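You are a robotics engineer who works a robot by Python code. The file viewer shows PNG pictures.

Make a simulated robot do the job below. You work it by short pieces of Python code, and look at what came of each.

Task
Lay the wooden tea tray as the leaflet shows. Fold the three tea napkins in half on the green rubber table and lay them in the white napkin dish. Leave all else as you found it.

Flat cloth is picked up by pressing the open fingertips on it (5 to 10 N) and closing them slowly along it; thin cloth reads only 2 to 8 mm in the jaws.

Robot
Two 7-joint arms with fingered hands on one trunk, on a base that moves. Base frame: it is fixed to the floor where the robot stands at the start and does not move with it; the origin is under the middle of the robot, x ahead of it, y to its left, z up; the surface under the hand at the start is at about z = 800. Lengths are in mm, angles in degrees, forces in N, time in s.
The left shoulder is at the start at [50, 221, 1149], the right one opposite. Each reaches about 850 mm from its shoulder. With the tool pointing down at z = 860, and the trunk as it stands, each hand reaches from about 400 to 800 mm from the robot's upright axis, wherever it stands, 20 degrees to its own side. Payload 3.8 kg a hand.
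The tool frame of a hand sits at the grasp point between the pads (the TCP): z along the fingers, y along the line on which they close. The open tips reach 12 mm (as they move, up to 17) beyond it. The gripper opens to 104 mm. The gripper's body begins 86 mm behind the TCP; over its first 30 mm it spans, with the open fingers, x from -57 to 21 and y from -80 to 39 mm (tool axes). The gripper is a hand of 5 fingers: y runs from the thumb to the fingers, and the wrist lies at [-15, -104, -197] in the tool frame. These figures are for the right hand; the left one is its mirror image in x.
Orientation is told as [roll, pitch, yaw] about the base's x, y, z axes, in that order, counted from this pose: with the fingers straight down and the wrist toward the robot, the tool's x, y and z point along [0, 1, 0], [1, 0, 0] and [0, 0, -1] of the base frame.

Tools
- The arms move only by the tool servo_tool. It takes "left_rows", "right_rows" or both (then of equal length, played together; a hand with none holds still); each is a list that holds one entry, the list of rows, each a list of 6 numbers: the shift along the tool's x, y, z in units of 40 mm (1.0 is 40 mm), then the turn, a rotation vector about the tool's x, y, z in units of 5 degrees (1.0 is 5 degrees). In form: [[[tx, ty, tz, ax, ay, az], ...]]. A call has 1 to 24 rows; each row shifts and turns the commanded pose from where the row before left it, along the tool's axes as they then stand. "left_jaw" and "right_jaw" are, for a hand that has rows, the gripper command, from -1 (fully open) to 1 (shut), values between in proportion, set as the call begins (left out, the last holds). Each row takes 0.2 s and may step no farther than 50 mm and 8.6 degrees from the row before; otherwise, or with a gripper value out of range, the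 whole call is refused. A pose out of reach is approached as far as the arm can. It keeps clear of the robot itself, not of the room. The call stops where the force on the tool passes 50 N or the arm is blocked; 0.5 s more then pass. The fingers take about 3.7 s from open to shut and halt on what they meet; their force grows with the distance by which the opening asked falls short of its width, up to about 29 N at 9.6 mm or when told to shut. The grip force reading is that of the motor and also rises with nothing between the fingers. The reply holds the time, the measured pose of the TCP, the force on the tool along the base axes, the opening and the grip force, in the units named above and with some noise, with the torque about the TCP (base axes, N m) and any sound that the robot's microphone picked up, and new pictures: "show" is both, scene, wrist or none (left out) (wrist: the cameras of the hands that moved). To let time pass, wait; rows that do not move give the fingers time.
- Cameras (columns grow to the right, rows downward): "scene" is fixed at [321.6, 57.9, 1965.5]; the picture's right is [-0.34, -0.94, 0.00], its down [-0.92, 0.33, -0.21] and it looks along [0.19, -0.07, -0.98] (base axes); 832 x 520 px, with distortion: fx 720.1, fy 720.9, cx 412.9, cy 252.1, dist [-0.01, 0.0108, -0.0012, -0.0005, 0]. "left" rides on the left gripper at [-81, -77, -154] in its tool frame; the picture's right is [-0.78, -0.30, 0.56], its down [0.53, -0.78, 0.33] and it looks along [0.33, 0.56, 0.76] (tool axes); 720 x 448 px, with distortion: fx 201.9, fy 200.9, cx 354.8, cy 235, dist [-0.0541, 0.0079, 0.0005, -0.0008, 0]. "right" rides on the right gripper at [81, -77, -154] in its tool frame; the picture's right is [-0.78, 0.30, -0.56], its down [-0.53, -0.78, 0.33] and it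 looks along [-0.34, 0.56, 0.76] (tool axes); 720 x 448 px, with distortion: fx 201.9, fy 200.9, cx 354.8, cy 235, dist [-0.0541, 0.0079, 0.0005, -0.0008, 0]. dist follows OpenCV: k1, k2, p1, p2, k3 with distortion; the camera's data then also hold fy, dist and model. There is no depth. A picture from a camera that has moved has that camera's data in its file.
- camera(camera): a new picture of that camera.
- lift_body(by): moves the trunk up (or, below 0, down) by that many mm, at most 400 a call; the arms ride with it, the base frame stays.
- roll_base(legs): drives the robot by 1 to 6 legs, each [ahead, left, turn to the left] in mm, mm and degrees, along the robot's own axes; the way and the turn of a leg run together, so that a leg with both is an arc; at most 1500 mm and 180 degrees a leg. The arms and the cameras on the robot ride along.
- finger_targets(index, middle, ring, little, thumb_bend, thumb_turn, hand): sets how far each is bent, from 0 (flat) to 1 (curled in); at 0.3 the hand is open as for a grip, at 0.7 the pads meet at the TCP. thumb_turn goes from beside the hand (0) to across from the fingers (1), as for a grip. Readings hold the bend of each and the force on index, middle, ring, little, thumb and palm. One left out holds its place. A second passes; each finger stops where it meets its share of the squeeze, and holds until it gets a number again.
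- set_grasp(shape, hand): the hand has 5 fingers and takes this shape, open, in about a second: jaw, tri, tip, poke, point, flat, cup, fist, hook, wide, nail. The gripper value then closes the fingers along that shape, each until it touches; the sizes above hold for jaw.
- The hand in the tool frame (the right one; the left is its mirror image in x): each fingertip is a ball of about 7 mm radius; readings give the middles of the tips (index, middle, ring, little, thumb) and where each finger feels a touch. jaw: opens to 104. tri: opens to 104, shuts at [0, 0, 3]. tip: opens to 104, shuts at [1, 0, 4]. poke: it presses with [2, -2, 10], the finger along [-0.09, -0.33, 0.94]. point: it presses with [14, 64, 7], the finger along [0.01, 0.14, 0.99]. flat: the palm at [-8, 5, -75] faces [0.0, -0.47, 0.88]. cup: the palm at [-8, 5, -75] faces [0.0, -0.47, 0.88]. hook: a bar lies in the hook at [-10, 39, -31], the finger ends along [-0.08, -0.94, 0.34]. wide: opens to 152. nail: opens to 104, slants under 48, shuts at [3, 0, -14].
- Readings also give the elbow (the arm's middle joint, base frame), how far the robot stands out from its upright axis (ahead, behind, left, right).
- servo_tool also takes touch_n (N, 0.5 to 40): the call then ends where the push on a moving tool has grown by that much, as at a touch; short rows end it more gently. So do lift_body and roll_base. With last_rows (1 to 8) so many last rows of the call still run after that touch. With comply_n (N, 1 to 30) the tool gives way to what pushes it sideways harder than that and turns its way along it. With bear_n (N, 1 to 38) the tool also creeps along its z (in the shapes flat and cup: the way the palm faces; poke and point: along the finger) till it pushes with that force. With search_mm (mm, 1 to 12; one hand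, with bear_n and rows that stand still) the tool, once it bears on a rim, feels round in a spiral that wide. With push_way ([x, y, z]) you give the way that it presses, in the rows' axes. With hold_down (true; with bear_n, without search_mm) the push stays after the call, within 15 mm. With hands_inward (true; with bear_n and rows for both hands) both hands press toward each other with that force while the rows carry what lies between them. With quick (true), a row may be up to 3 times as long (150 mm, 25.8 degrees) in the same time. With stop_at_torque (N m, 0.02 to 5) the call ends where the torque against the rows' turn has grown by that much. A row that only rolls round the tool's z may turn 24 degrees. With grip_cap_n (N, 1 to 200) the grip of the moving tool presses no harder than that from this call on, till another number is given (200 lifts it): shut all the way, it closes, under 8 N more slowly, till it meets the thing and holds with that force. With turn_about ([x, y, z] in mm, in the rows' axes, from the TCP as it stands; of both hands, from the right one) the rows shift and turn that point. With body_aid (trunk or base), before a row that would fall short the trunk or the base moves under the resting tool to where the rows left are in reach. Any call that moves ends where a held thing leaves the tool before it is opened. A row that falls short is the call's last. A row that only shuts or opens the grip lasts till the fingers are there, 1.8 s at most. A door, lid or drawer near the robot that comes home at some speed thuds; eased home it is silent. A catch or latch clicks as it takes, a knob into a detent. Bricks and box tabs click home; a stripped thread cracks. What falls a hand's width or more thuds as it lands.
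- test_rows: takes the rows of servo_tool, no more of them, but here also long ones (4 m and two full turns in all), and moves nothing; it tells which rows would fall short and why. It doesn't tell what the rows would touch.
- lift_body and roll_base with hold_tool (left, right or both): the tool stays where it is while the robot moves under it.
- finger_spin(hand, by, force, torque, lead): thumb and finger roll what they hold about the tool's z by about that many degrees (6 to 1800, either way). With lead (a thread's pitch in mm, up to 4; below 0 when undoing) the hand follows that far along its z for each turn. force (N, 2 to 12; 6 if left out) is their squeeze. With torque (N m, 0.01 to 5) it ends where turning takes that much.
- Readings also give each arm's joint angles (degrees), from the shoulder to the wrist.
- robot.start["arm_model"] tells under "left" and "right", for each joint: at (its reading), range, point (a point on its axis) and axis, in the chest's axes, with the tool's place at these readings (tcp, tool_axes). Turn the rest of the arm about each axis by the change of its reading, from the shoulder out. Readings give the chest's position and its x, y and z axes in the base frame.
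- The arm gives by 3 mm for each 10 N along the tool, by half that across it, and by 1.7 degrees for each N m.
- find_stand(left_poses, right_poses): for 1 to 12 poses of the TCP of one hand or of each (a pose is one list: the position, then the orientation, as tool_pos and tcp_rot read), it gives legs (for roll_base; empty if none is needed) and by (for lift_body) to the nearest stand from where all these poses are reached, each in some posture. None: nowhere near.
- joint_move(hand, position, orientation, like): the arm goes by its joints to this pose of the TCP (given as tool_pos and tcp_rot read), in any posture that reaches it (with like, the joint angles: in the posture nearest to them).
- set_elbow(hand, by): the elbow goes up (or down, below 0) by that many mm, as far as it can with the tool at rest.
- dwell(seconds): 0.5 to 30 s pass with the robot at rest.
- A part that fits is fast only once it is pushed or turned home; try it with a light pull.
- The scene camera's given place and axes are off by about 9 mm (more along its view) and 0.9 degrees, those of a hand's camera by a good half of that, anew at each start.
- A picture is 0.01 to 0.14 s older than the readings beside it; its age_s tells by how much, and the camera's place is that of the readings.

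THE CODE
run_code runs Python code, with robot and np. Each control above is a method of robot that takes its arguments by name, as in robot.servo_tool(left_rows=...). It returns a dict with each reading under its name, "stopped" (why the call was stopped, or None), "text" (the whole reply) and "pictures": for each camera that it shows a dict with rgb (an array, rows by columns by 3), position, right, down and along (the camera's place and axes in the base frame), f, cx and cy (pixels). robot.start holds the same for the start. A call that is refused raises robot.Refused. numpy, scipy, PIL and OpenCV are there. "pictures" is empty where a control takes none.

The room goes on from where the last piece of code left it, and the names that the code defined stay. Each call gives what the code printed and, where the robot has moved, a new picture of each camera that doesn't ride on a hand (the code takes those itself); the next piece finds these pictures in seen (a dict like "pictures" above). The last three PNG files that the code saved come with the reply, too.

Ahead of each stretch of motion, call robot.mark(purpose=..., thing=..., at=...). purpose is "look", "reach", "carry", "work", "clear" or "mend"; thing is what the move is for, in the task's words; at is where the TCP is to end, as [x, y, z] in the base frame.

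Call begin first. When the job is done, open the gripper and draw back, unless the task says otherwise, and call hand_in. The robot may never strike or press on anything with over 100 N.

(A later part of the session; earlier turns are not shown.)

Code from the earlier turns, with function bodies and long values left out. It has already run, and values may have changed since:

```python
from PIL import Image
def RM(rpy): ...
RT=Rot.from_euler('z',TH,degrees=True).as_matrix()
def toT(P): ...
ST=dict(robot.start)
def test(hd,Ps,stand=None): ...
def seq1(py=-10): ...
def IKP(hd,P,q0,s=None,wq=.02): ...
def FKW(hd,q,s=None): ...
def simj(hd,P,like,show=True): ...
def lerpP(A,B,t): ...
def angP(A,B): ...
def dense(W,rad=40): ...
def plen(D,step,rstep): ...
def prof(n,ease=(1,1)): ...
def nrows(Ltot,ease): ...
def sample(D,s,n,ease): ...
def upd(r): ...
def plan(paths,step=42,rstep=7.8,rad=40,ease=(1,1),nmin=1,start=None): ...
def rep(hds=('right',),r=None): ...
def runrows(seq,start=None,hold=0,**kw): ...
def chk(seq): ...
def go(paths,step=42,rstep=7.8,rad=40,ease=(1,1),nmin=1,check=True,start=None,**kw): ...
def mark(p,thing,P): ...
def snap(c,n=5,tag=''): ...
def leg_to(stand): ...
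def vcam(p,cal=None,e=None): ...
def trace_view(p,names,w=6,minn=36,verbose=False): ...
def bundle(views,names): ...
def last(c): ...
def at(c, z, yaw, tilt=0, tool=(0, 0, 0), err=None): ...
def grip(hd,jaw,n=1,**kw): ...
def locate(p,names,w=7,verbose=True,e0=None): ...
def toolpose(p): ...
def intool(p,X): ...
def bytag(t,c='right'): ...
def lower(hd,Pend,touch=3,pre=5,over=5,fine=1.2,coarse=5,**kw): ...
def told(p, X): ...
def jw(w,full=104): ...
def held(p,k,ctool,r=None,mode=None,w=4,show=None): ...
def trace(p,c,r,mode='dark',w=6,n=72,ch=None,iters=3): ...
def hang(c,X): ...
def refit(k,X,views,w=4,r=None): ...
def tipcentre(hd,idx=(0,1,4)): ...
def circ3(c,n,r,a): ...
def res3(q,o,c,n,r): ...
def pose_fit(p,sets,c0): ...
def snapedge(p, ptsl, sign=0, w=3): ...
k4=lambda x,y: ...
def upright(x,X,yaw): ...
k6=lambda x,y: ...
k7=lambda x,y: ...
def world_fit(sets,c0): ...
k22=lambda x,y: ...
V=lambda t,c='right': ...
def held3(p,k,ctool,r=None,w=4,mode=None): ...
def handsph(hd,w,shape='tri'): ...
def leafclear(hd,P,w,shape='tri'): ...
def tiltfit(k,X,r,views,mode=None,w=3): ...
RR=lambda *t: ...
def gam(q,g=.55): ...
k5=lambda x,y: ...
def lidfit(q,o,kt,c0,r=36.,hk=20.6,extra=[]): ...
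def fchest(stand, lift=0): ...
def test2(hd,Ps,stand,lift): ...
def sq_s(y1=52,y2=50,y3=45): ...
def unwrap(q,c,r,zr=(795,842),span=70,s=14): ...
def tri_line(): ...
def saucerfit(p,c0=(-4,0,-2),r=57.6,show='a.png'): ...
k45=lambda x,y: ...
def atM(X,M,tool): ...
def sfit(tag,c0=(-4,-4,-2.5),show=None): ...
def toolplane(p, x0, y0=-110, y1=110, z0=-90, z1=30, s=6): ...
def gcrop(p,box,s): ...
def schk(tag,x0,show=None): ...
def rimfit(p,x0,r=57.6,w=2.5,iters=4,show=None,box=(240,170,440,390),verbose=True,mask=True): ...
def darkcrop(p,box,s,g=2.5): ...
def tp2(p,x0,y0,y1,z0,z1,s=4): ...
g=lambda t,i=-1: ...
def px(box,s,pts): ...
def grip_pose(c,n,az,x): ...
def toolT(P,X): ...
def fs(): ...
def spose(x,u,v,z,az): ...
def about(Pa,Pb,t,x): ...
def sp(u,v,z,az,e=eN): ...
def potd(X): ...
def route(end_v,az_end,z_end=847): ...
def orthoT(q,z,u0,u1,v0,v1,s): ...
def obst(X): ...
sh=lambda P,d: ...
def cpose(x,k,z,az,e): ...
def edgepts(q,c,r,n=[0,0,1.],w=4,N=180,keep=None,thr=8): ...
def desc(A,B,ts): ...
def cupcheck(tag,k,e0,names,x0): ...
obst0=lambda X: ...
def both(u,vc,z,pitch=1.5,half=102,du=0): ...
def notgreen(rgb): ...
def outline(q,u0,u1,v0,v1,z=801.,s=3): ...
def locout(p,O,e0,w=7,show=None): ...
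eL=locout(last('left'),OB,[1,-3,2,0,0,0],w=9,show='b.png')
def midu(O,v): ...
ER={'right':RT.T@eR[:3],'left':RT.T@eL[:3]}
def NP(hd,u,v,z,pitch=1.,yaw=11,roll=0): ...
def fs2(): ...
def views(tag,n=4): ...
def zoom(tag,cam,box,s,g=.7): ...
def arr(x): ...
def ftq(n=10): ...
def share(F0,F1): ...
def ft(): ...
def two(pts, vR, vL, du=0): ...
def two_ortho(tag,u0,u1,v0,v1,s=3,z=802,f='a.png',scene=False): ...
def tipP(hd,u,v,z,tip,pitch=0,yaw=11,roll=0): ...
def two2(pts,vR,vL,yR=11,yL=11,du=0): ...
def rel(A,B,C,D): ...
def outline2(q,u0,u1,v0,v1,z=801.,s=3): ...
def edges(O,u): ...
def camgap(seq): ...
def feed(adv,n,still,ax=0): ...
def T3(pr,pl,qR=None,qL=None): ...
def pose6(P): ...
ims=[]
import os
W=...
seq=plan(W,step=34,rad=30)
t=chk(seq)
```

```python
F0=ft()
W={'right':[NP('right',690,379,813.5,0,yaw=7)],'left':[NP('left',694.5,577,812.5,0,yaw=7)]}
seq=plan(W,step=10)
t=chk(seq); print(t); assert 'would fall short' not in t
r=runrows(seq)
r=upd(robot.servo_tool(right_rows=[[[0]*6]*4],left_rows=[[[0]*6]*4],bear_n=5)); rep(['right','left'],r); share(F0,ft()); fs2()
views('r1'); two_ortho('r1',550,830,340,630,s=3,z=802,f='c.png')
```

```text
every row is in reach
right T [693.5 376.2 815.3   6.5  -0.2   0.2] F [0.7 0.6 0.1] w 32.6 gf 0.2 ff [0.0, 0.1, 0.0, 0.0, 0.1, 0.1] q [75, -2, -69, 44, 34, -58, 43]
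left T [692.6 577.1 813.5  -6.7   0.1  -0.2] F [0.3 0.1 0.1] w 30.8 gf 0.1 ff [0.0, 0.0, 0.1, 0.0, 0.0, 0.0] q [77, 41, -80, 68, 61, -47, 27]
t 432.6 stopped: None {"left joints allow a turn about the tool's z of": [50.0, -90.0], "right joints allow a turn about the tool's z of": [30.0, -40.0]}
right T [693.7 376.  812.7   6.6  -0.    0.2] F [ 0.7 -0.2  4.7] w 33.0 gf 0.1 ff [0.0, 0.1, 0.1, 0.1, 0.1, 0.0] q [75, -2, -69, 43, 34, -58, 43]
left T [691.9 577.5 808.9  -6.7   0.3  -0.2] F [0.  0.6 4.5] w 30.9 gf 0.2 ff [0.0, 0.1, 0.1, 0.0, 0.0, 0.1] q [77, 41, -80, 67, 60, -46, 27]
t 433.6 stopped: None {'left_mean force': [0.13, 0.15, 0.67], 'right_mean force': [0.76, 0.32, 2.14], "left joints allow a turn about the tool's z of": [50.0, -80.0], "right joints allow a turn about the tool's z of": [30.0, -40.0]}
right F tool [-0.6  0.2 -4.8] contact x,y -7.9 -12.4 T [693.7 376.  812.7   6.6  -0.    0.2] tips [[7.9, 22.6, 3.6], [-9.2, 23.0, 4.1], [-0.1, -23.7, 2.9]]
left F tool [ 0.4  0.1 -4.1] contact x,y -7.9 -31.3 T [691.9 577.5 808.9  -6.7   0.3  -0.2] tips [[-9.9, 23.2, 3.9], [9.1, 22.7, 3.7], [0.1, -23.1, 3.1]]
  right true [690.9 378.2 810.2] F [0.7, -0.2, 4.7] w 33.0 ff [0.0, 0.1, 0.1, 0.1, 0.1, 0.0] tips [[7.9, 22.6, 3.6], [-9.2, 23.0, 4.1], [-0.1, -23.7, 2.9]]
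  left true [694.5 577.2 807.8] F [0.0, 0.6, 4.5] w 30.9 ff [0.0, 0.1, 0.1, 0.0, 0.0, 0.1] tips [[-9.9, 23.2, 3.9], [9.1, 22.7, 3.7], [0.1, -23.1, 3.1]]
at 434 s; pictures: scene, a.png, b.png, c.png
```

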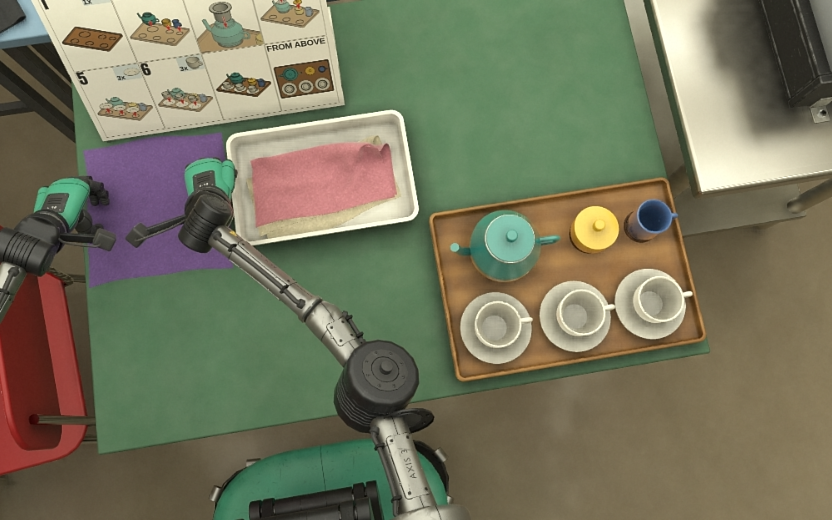

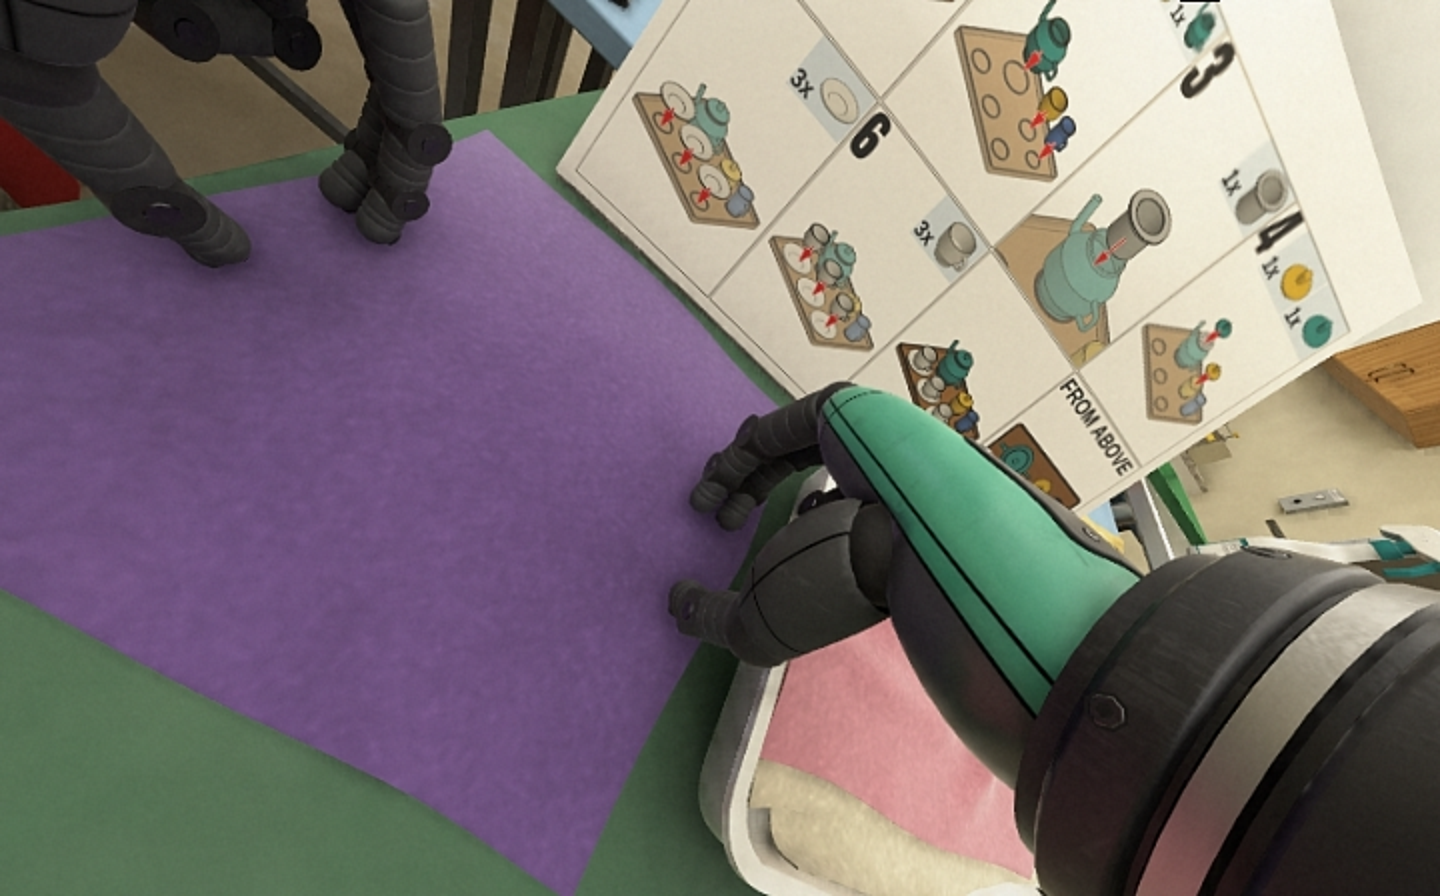

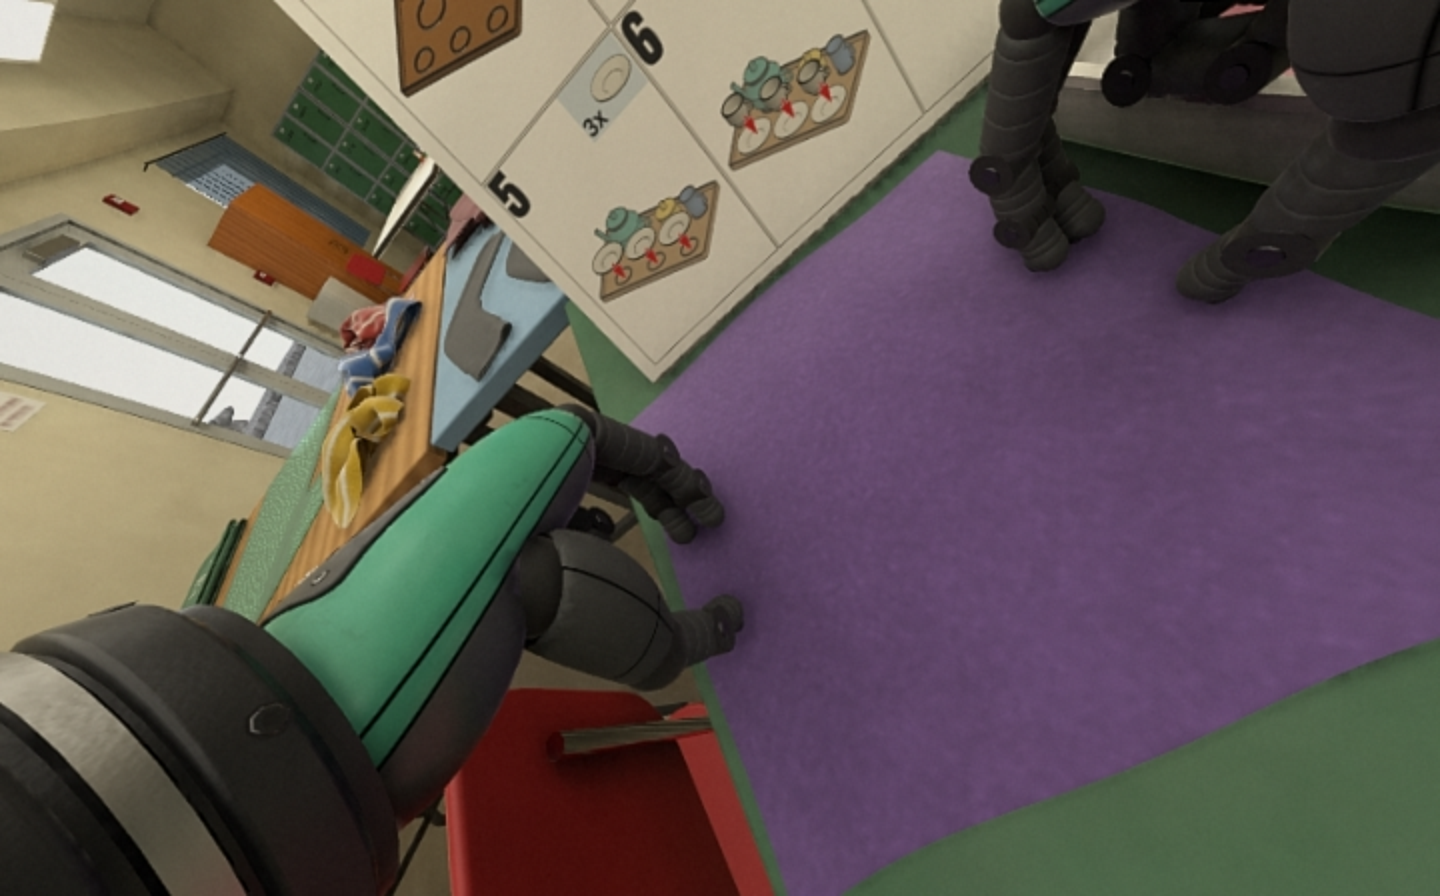

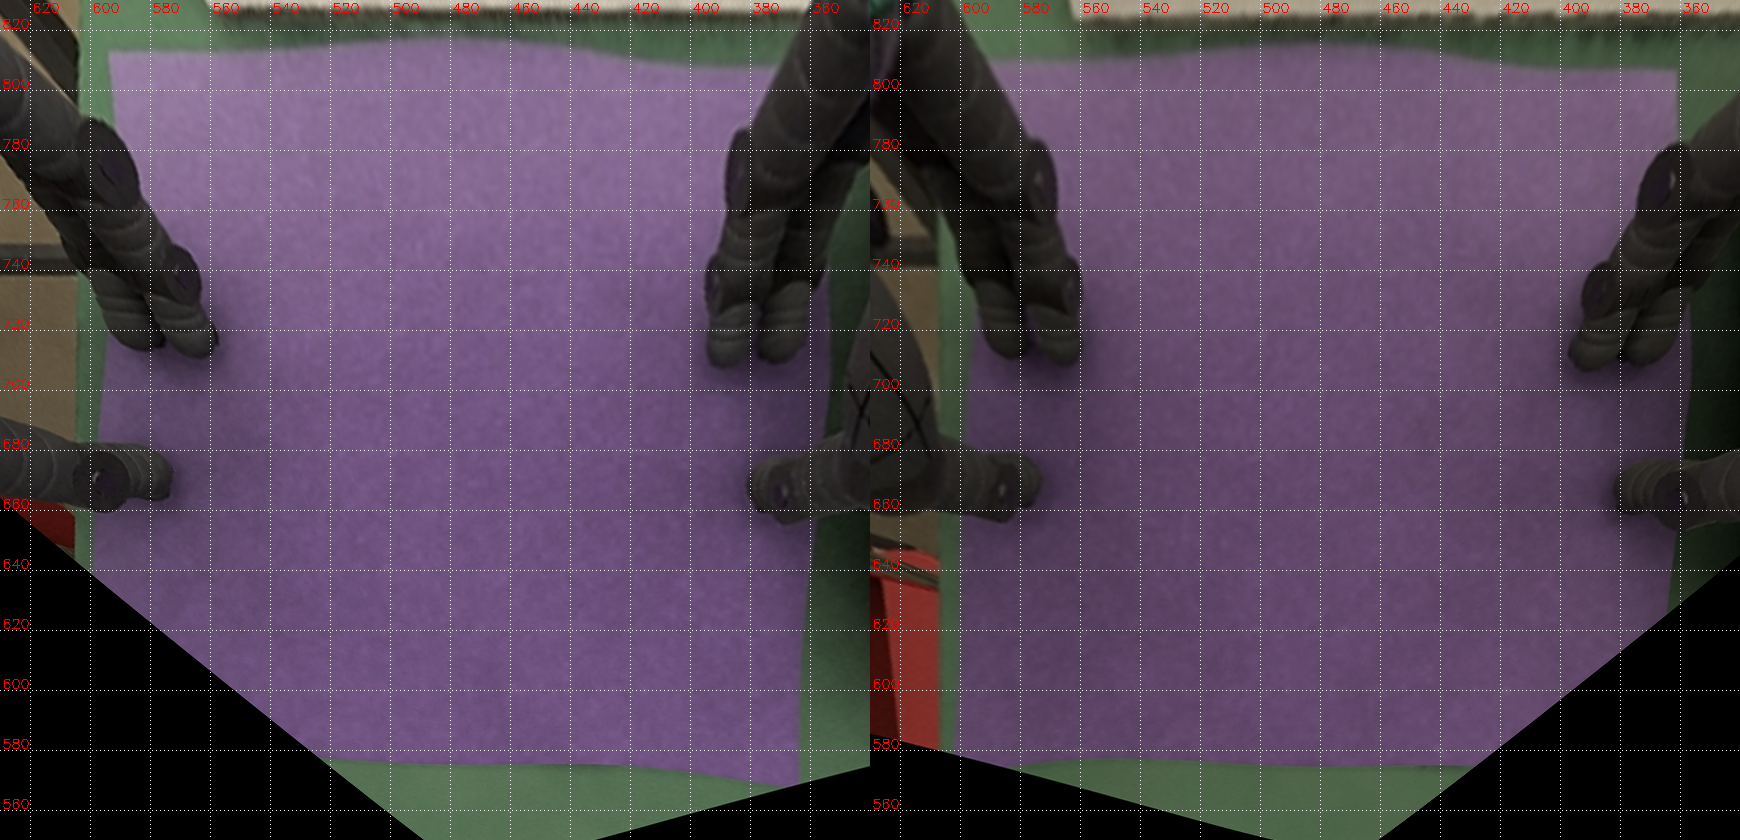

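```python
mark('work','purple tea napkin',NP('right',707,380,810,0,yaw=7))
r=upd(robot.servo_tool(right_rows=feed(8,3,1,0.03),left_rows=feed(8,3,1,0.09),right_jaw=jw(15),left_jaw=jw(15),bear_n=5)); rep(['right','left'],r); share(F0,ft()); fs2()
views('r2'); two_ortho('r2',550,830,340,630,s=3,z=802,f='c.png')
```

```text
right T [702.4 377.1 811.5   6.7  -0.3  -0.2] F [1.3 1.4 3. ] w 17.9 gf 11.6 ff [0.0, 0.0, 0.0, 0.0, 0.0, 0.0] q [76, -5, -68, 37, 35, -56, 40]
left T [701.1 576.5 806.8  -6.7  -0.3  -0.1] F [-0.8 -0.4  1.2] w 14.9 gf 5.7 ff [0.1, 0.0, 0.1, 0.1, 0.0, 0.0] q [77, 39, -79, 64, 62, -46, 25]
t 435.0 stopped: None {"left joints allow a turn about the tool's z of": [40.0, -80.0], "right joints allow a turn about the tool's z of": [20.0, -30.0]}
right F tool [ 1.   0.7 -3.1] contact x,y -23.9 -23.7 T [702.4 377.1 811.5   6.7  -0.3  -0.2] tips [[8.4, 10.4, 1.9], [-9.2, 10.9, 2.1], [1.2, -6.1, -0.3]]
left F tool [-0.7 -0.4 -0.8] contact x,y 13.0 17.1 T [701.1 576.5 806.8  -6.7  -0.3  -0.1] tips [[-8.0, 6.8, 2.2], [9.6, 8.6, 1.2], [-0.6, -6.4, -0.3]]
  right true [699.6 379.3 809. ] F [1.3, 1.4, 3.0] w 17.9 ff [0.0, 0.0, 0.0, 0.0, 0.0, 0.0] tips [[8.4, 10.4, 1.9], [-9.2, 10.9, 2.1], [1.2, -6.1, -0.3]]
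  left true [703.6 576.2 805.7] F [-0.8, -0.4, 1.2] w 14.9 ff [0.1, 0.0, 0.1, 0.1, 0.0, 0.0] tips [[-8.0, 6.8, 2.2], [9.6, 8.6, 1.2], [-0.6, -6.4, -0.3]]
at 435 s; pictures: scene, a.png, b.png, c.png
```

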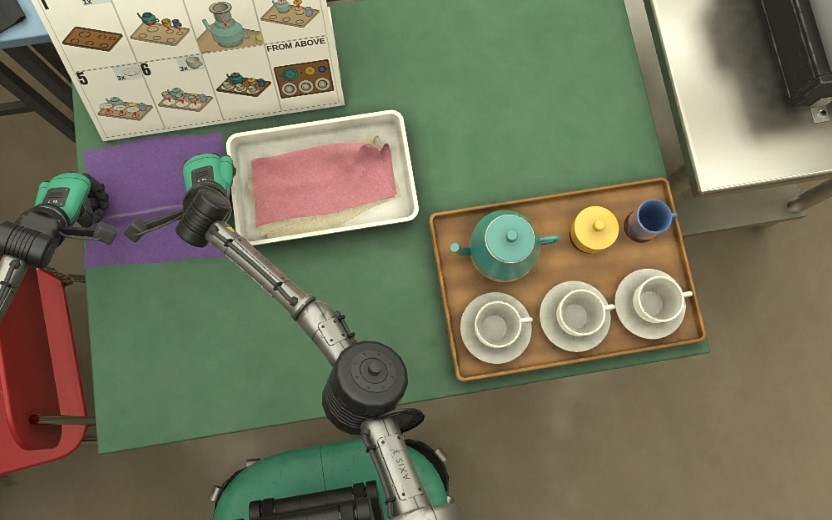

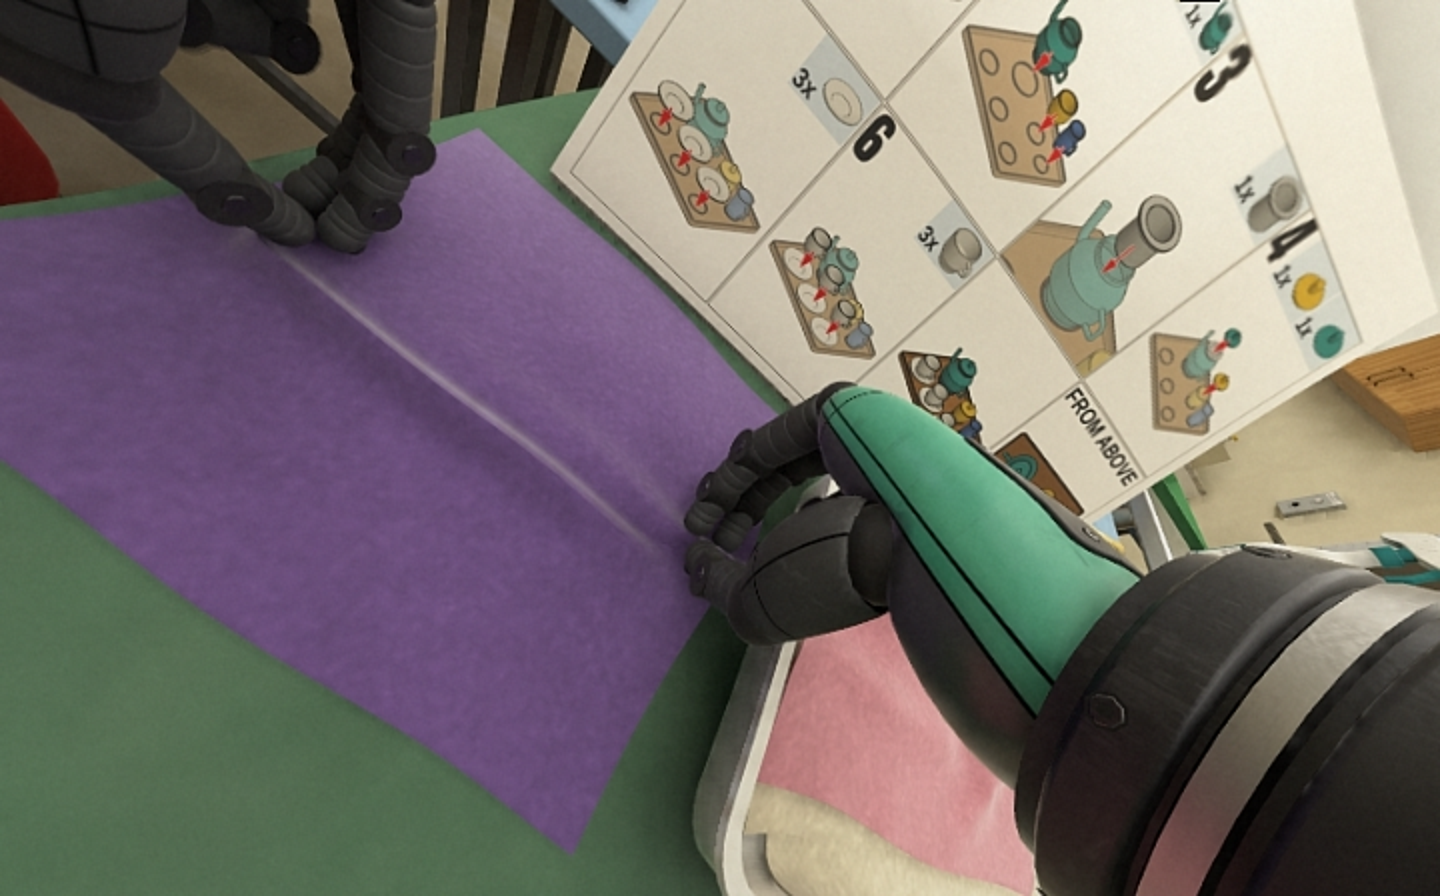

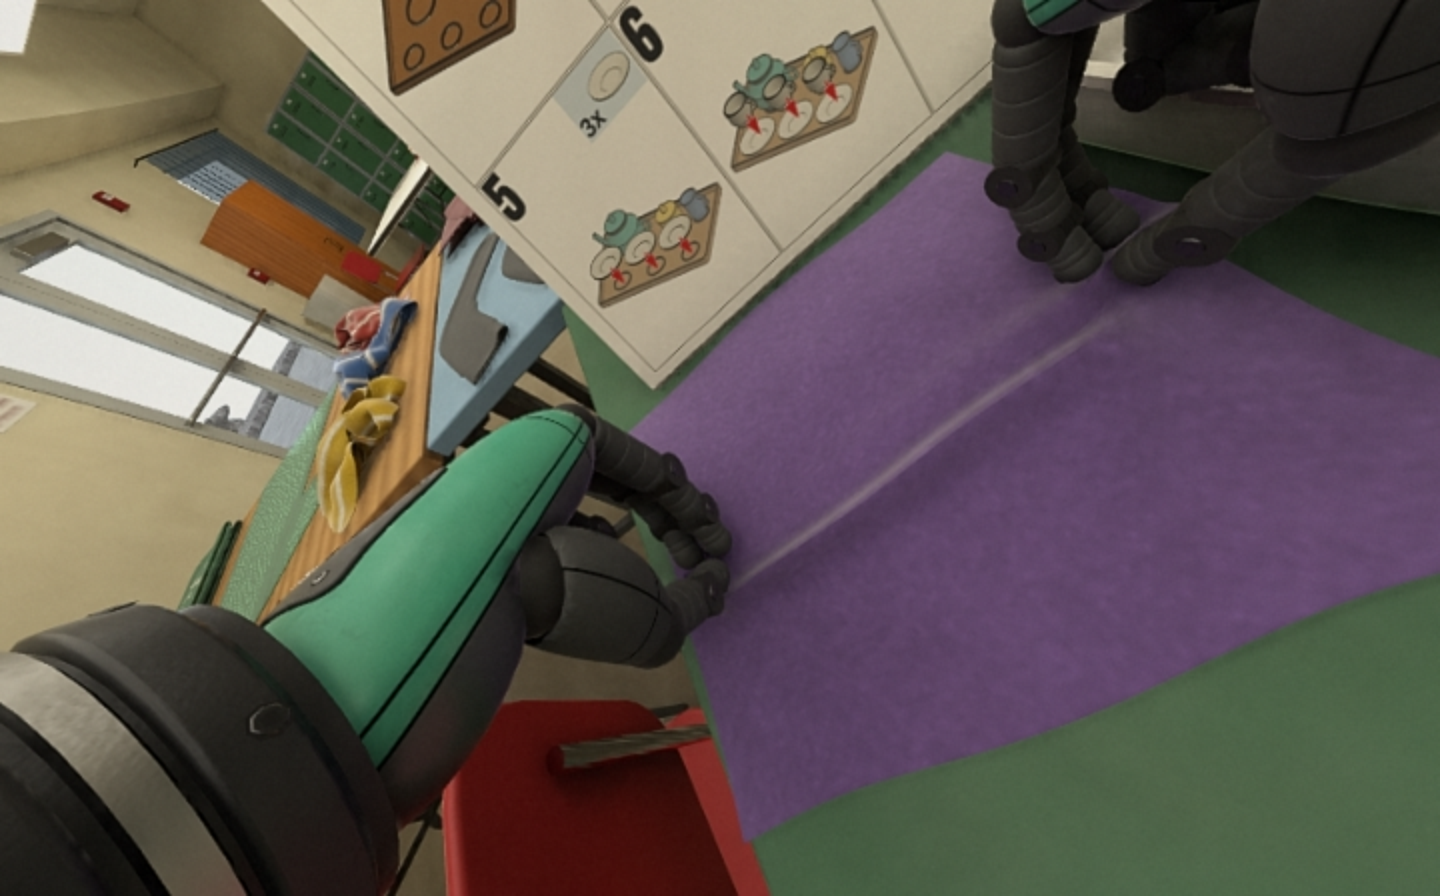

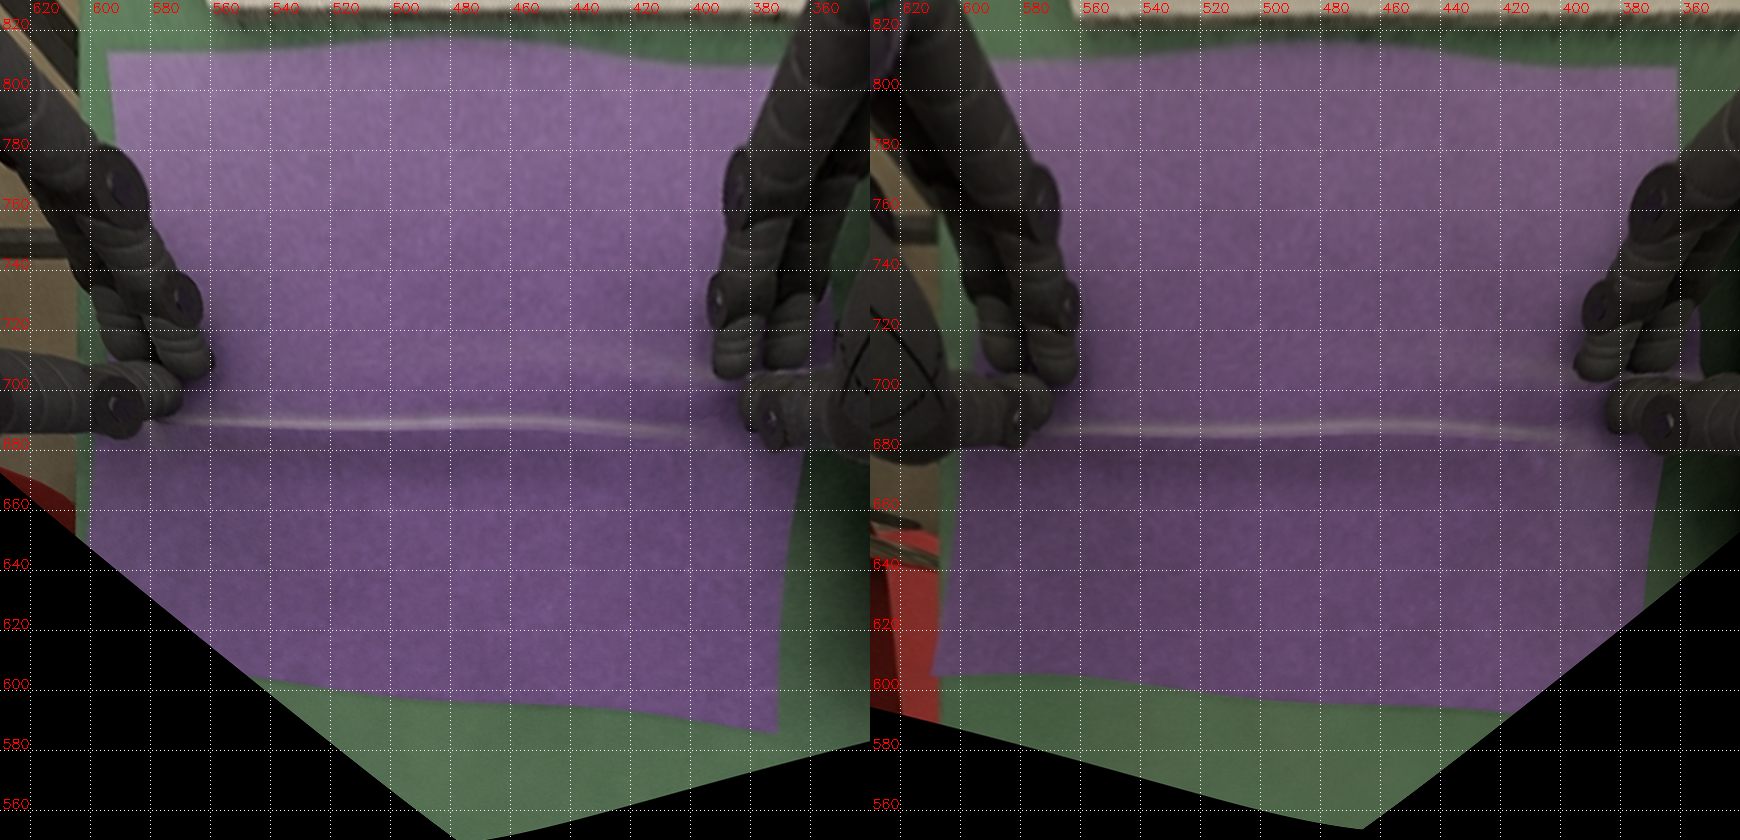

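```python
a=zoom('r2','right',(90,60,210,170),8,.6); b=zoom('r2','left',(510,80,630,190),8,.6)
c=zoom('r2','right',(300,220,420,330),8,.6); d=zoom('r2','left',(300,230,420,340),8,.6)
Image.fromarray(np.hstack([a,b])).save('a.png'); Image.fromarray(np.hstack([d,c])).save('b.png')
print({k:ST[k] for k in ST if 'left' in k and ('finger' in k or 'bend' in k or 'touch' in k)})
print({k:ST[k] for k in ST if 'right' in k and ('finger' in k or 'bend' in k or 'touch' in k)})
```

```text
{'left_bend': [0.71, 0.7, 0.97, 0.99, 0.65, 1.0], 'left_finger forces': [0.1, 0.0, 0.1, 0.1, 0.0, 0.0], 'left_fingertips': [[-8.0, 6.8, 2.2], [9.6, 8.6, 1.2], [25.3, -7.2, -58.9], [35.8, -7.6, -64.7], [-0.6, -6.4, -0.3]], 'left_touch': [None, None, None, None, [-4.1, -19.8, 11.3]]}
{'right_bend': [0.7, 0.69, 0.97, 0.99, 0.65, 1.0], 'right_finger forces': [0.0, 0.0, 0.0, 0.0, 0.0, 0.0], 'right_fingertips': [[8.4, 10.4, 1.9], [-9.2, 10.9, 2.1], [-26.0, -7.0, -58.7], [-35.9, -7.0, -64.4], [1.2, -6.1, -0.3]], 'right_touch': [[3.7, 8.8, 10.6], None, None, None, None]}
at 435 s; pictures: a.png, b.png
```

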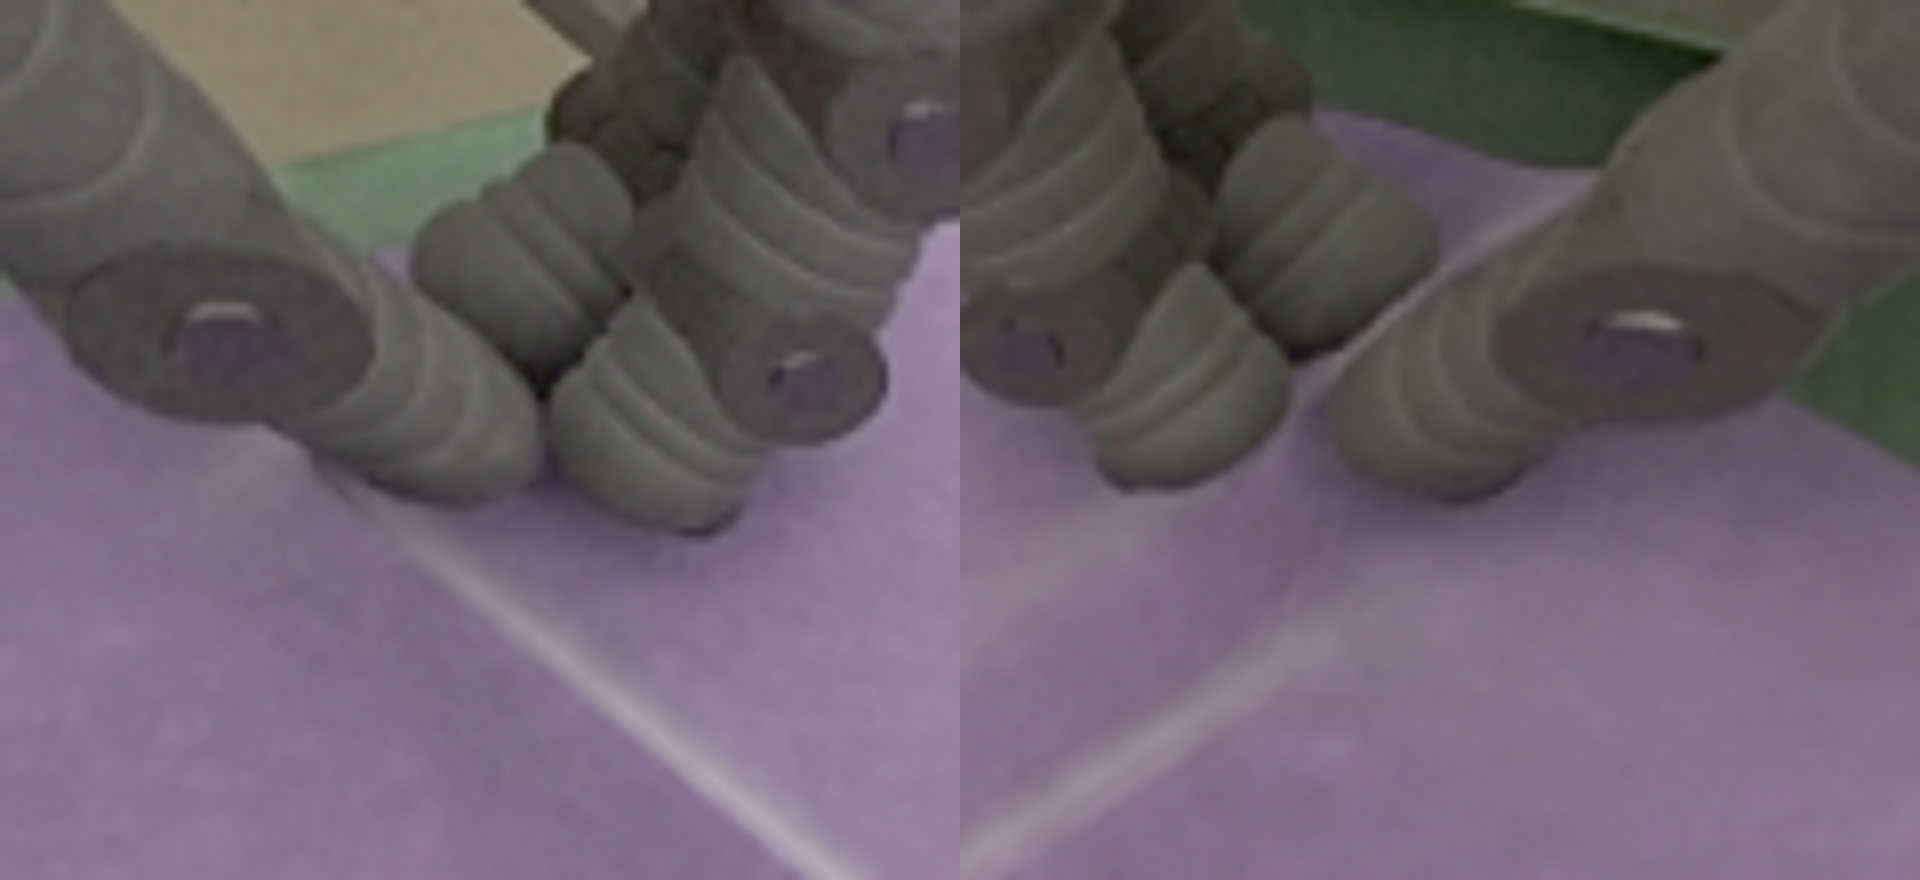

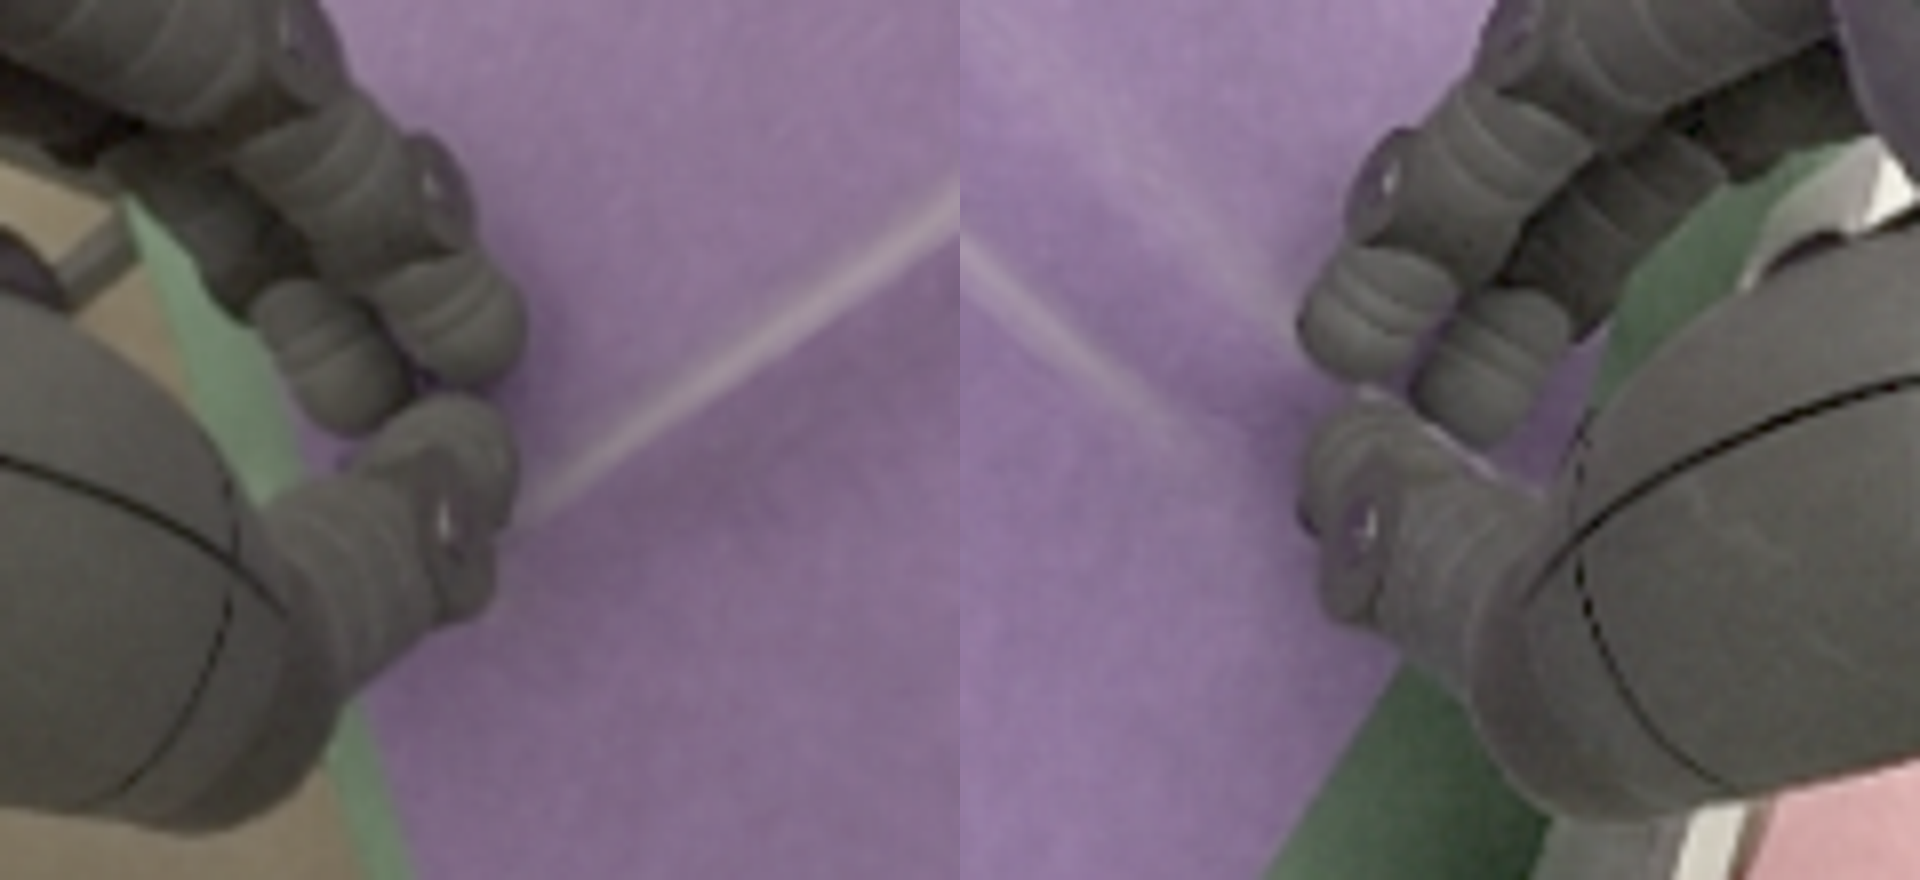

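```python
r=upd(robot.servo_tool(right_rows=feed(3,2,4,0.0),left_rows=feed(-8,4,2,-0.06),right_jaw=1,left_jaw=jw(34),bear_n=4)); rep(['right','left'],r); share(F0,ft()); fs2()
views('r3'); two_ortho('r3',550,830,340,630,s=3,z=802,f='c.png')
a=zoom('r3','right',(70,50,230,190),6,.6); b=zoom('r3','left',(490,70,650,210),6,.6)
Image.fromarray(np.hstack([a,b])).save('a.png')
```

```text
right T [704.2 379.1 812.    6.9   0.1   0. ] F [0.1 2.3 4.4] w 6.7 gf 12.2 ff [0.0, 0.0, 0.0, 0.1, 0.0, 0.0] q [76, -6, -68, 35, 35, -55, 40]
left T [692.7 577.3 807.7  -6.7   0.4  -0.2] F [-0.2  0.3  4.6] w 28.8 gf 0.0 ff [0.0, 0.0, 0.0, 0.0, 1.1, 0.1] q [76, 41, -79, 67, 60, -46, 27]
t 437.1 stopped: None {'left_mean force': [0.43, 0.02, 3.62], 'left_touch': [None, None, None, None, [-3.9, -19.7, 11.2]], 'right_mean force': [0.31, 1.89, 3.84], "left joints allow a turn about the tool's z of": [50.0, -80.0], "right joints allow a turn about the tool's z of": [20.0, -30.0]}
right F tool [ 1.9 -0.5 -4.5] contact x,y -0.1 -5.8 T [704.2 379.1 812.    6.9   0.1   0. ] tips [[7.6, 8.8, 3.2], [-9.4, 6.5, 2.7], [1.8, -6.4, 1.0]]
left F tool [ 0.1  0.  -4.2] contact x,y -12.5 8.7 T [692.7 577.3 807.7  -6.7   0.4  -0.2] tips [[-8.2, 22.3, 4.0], [8.6, 20.7, 2.8], [0.0, -16.0, 2.3]]
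  right true [701.5 381.3 809.5] F [0.1, 2.3, 4.4] w 6.7 ff [0.0, 0.0, 0.0, 0.1, 0.0, 0.0] tips [[7.6, 8.8, 3.2], [-9.4, 6.5, 2.7], [1.8, -6.4, 1.0]]
  left true [695.2 577.  806.6] F [-0.2, 0.3, 4.6] w 28.8 ff [0.0, 0.0, 0.0, 0.0, 1.1, 0.1] tips [[-8.2, 22.3, 4.0], [8.6, 20.7, 2.8], [0.0, -16.0, 2.3]]
at 437 s; pictures: scene, b.png, c.png, a.png
```

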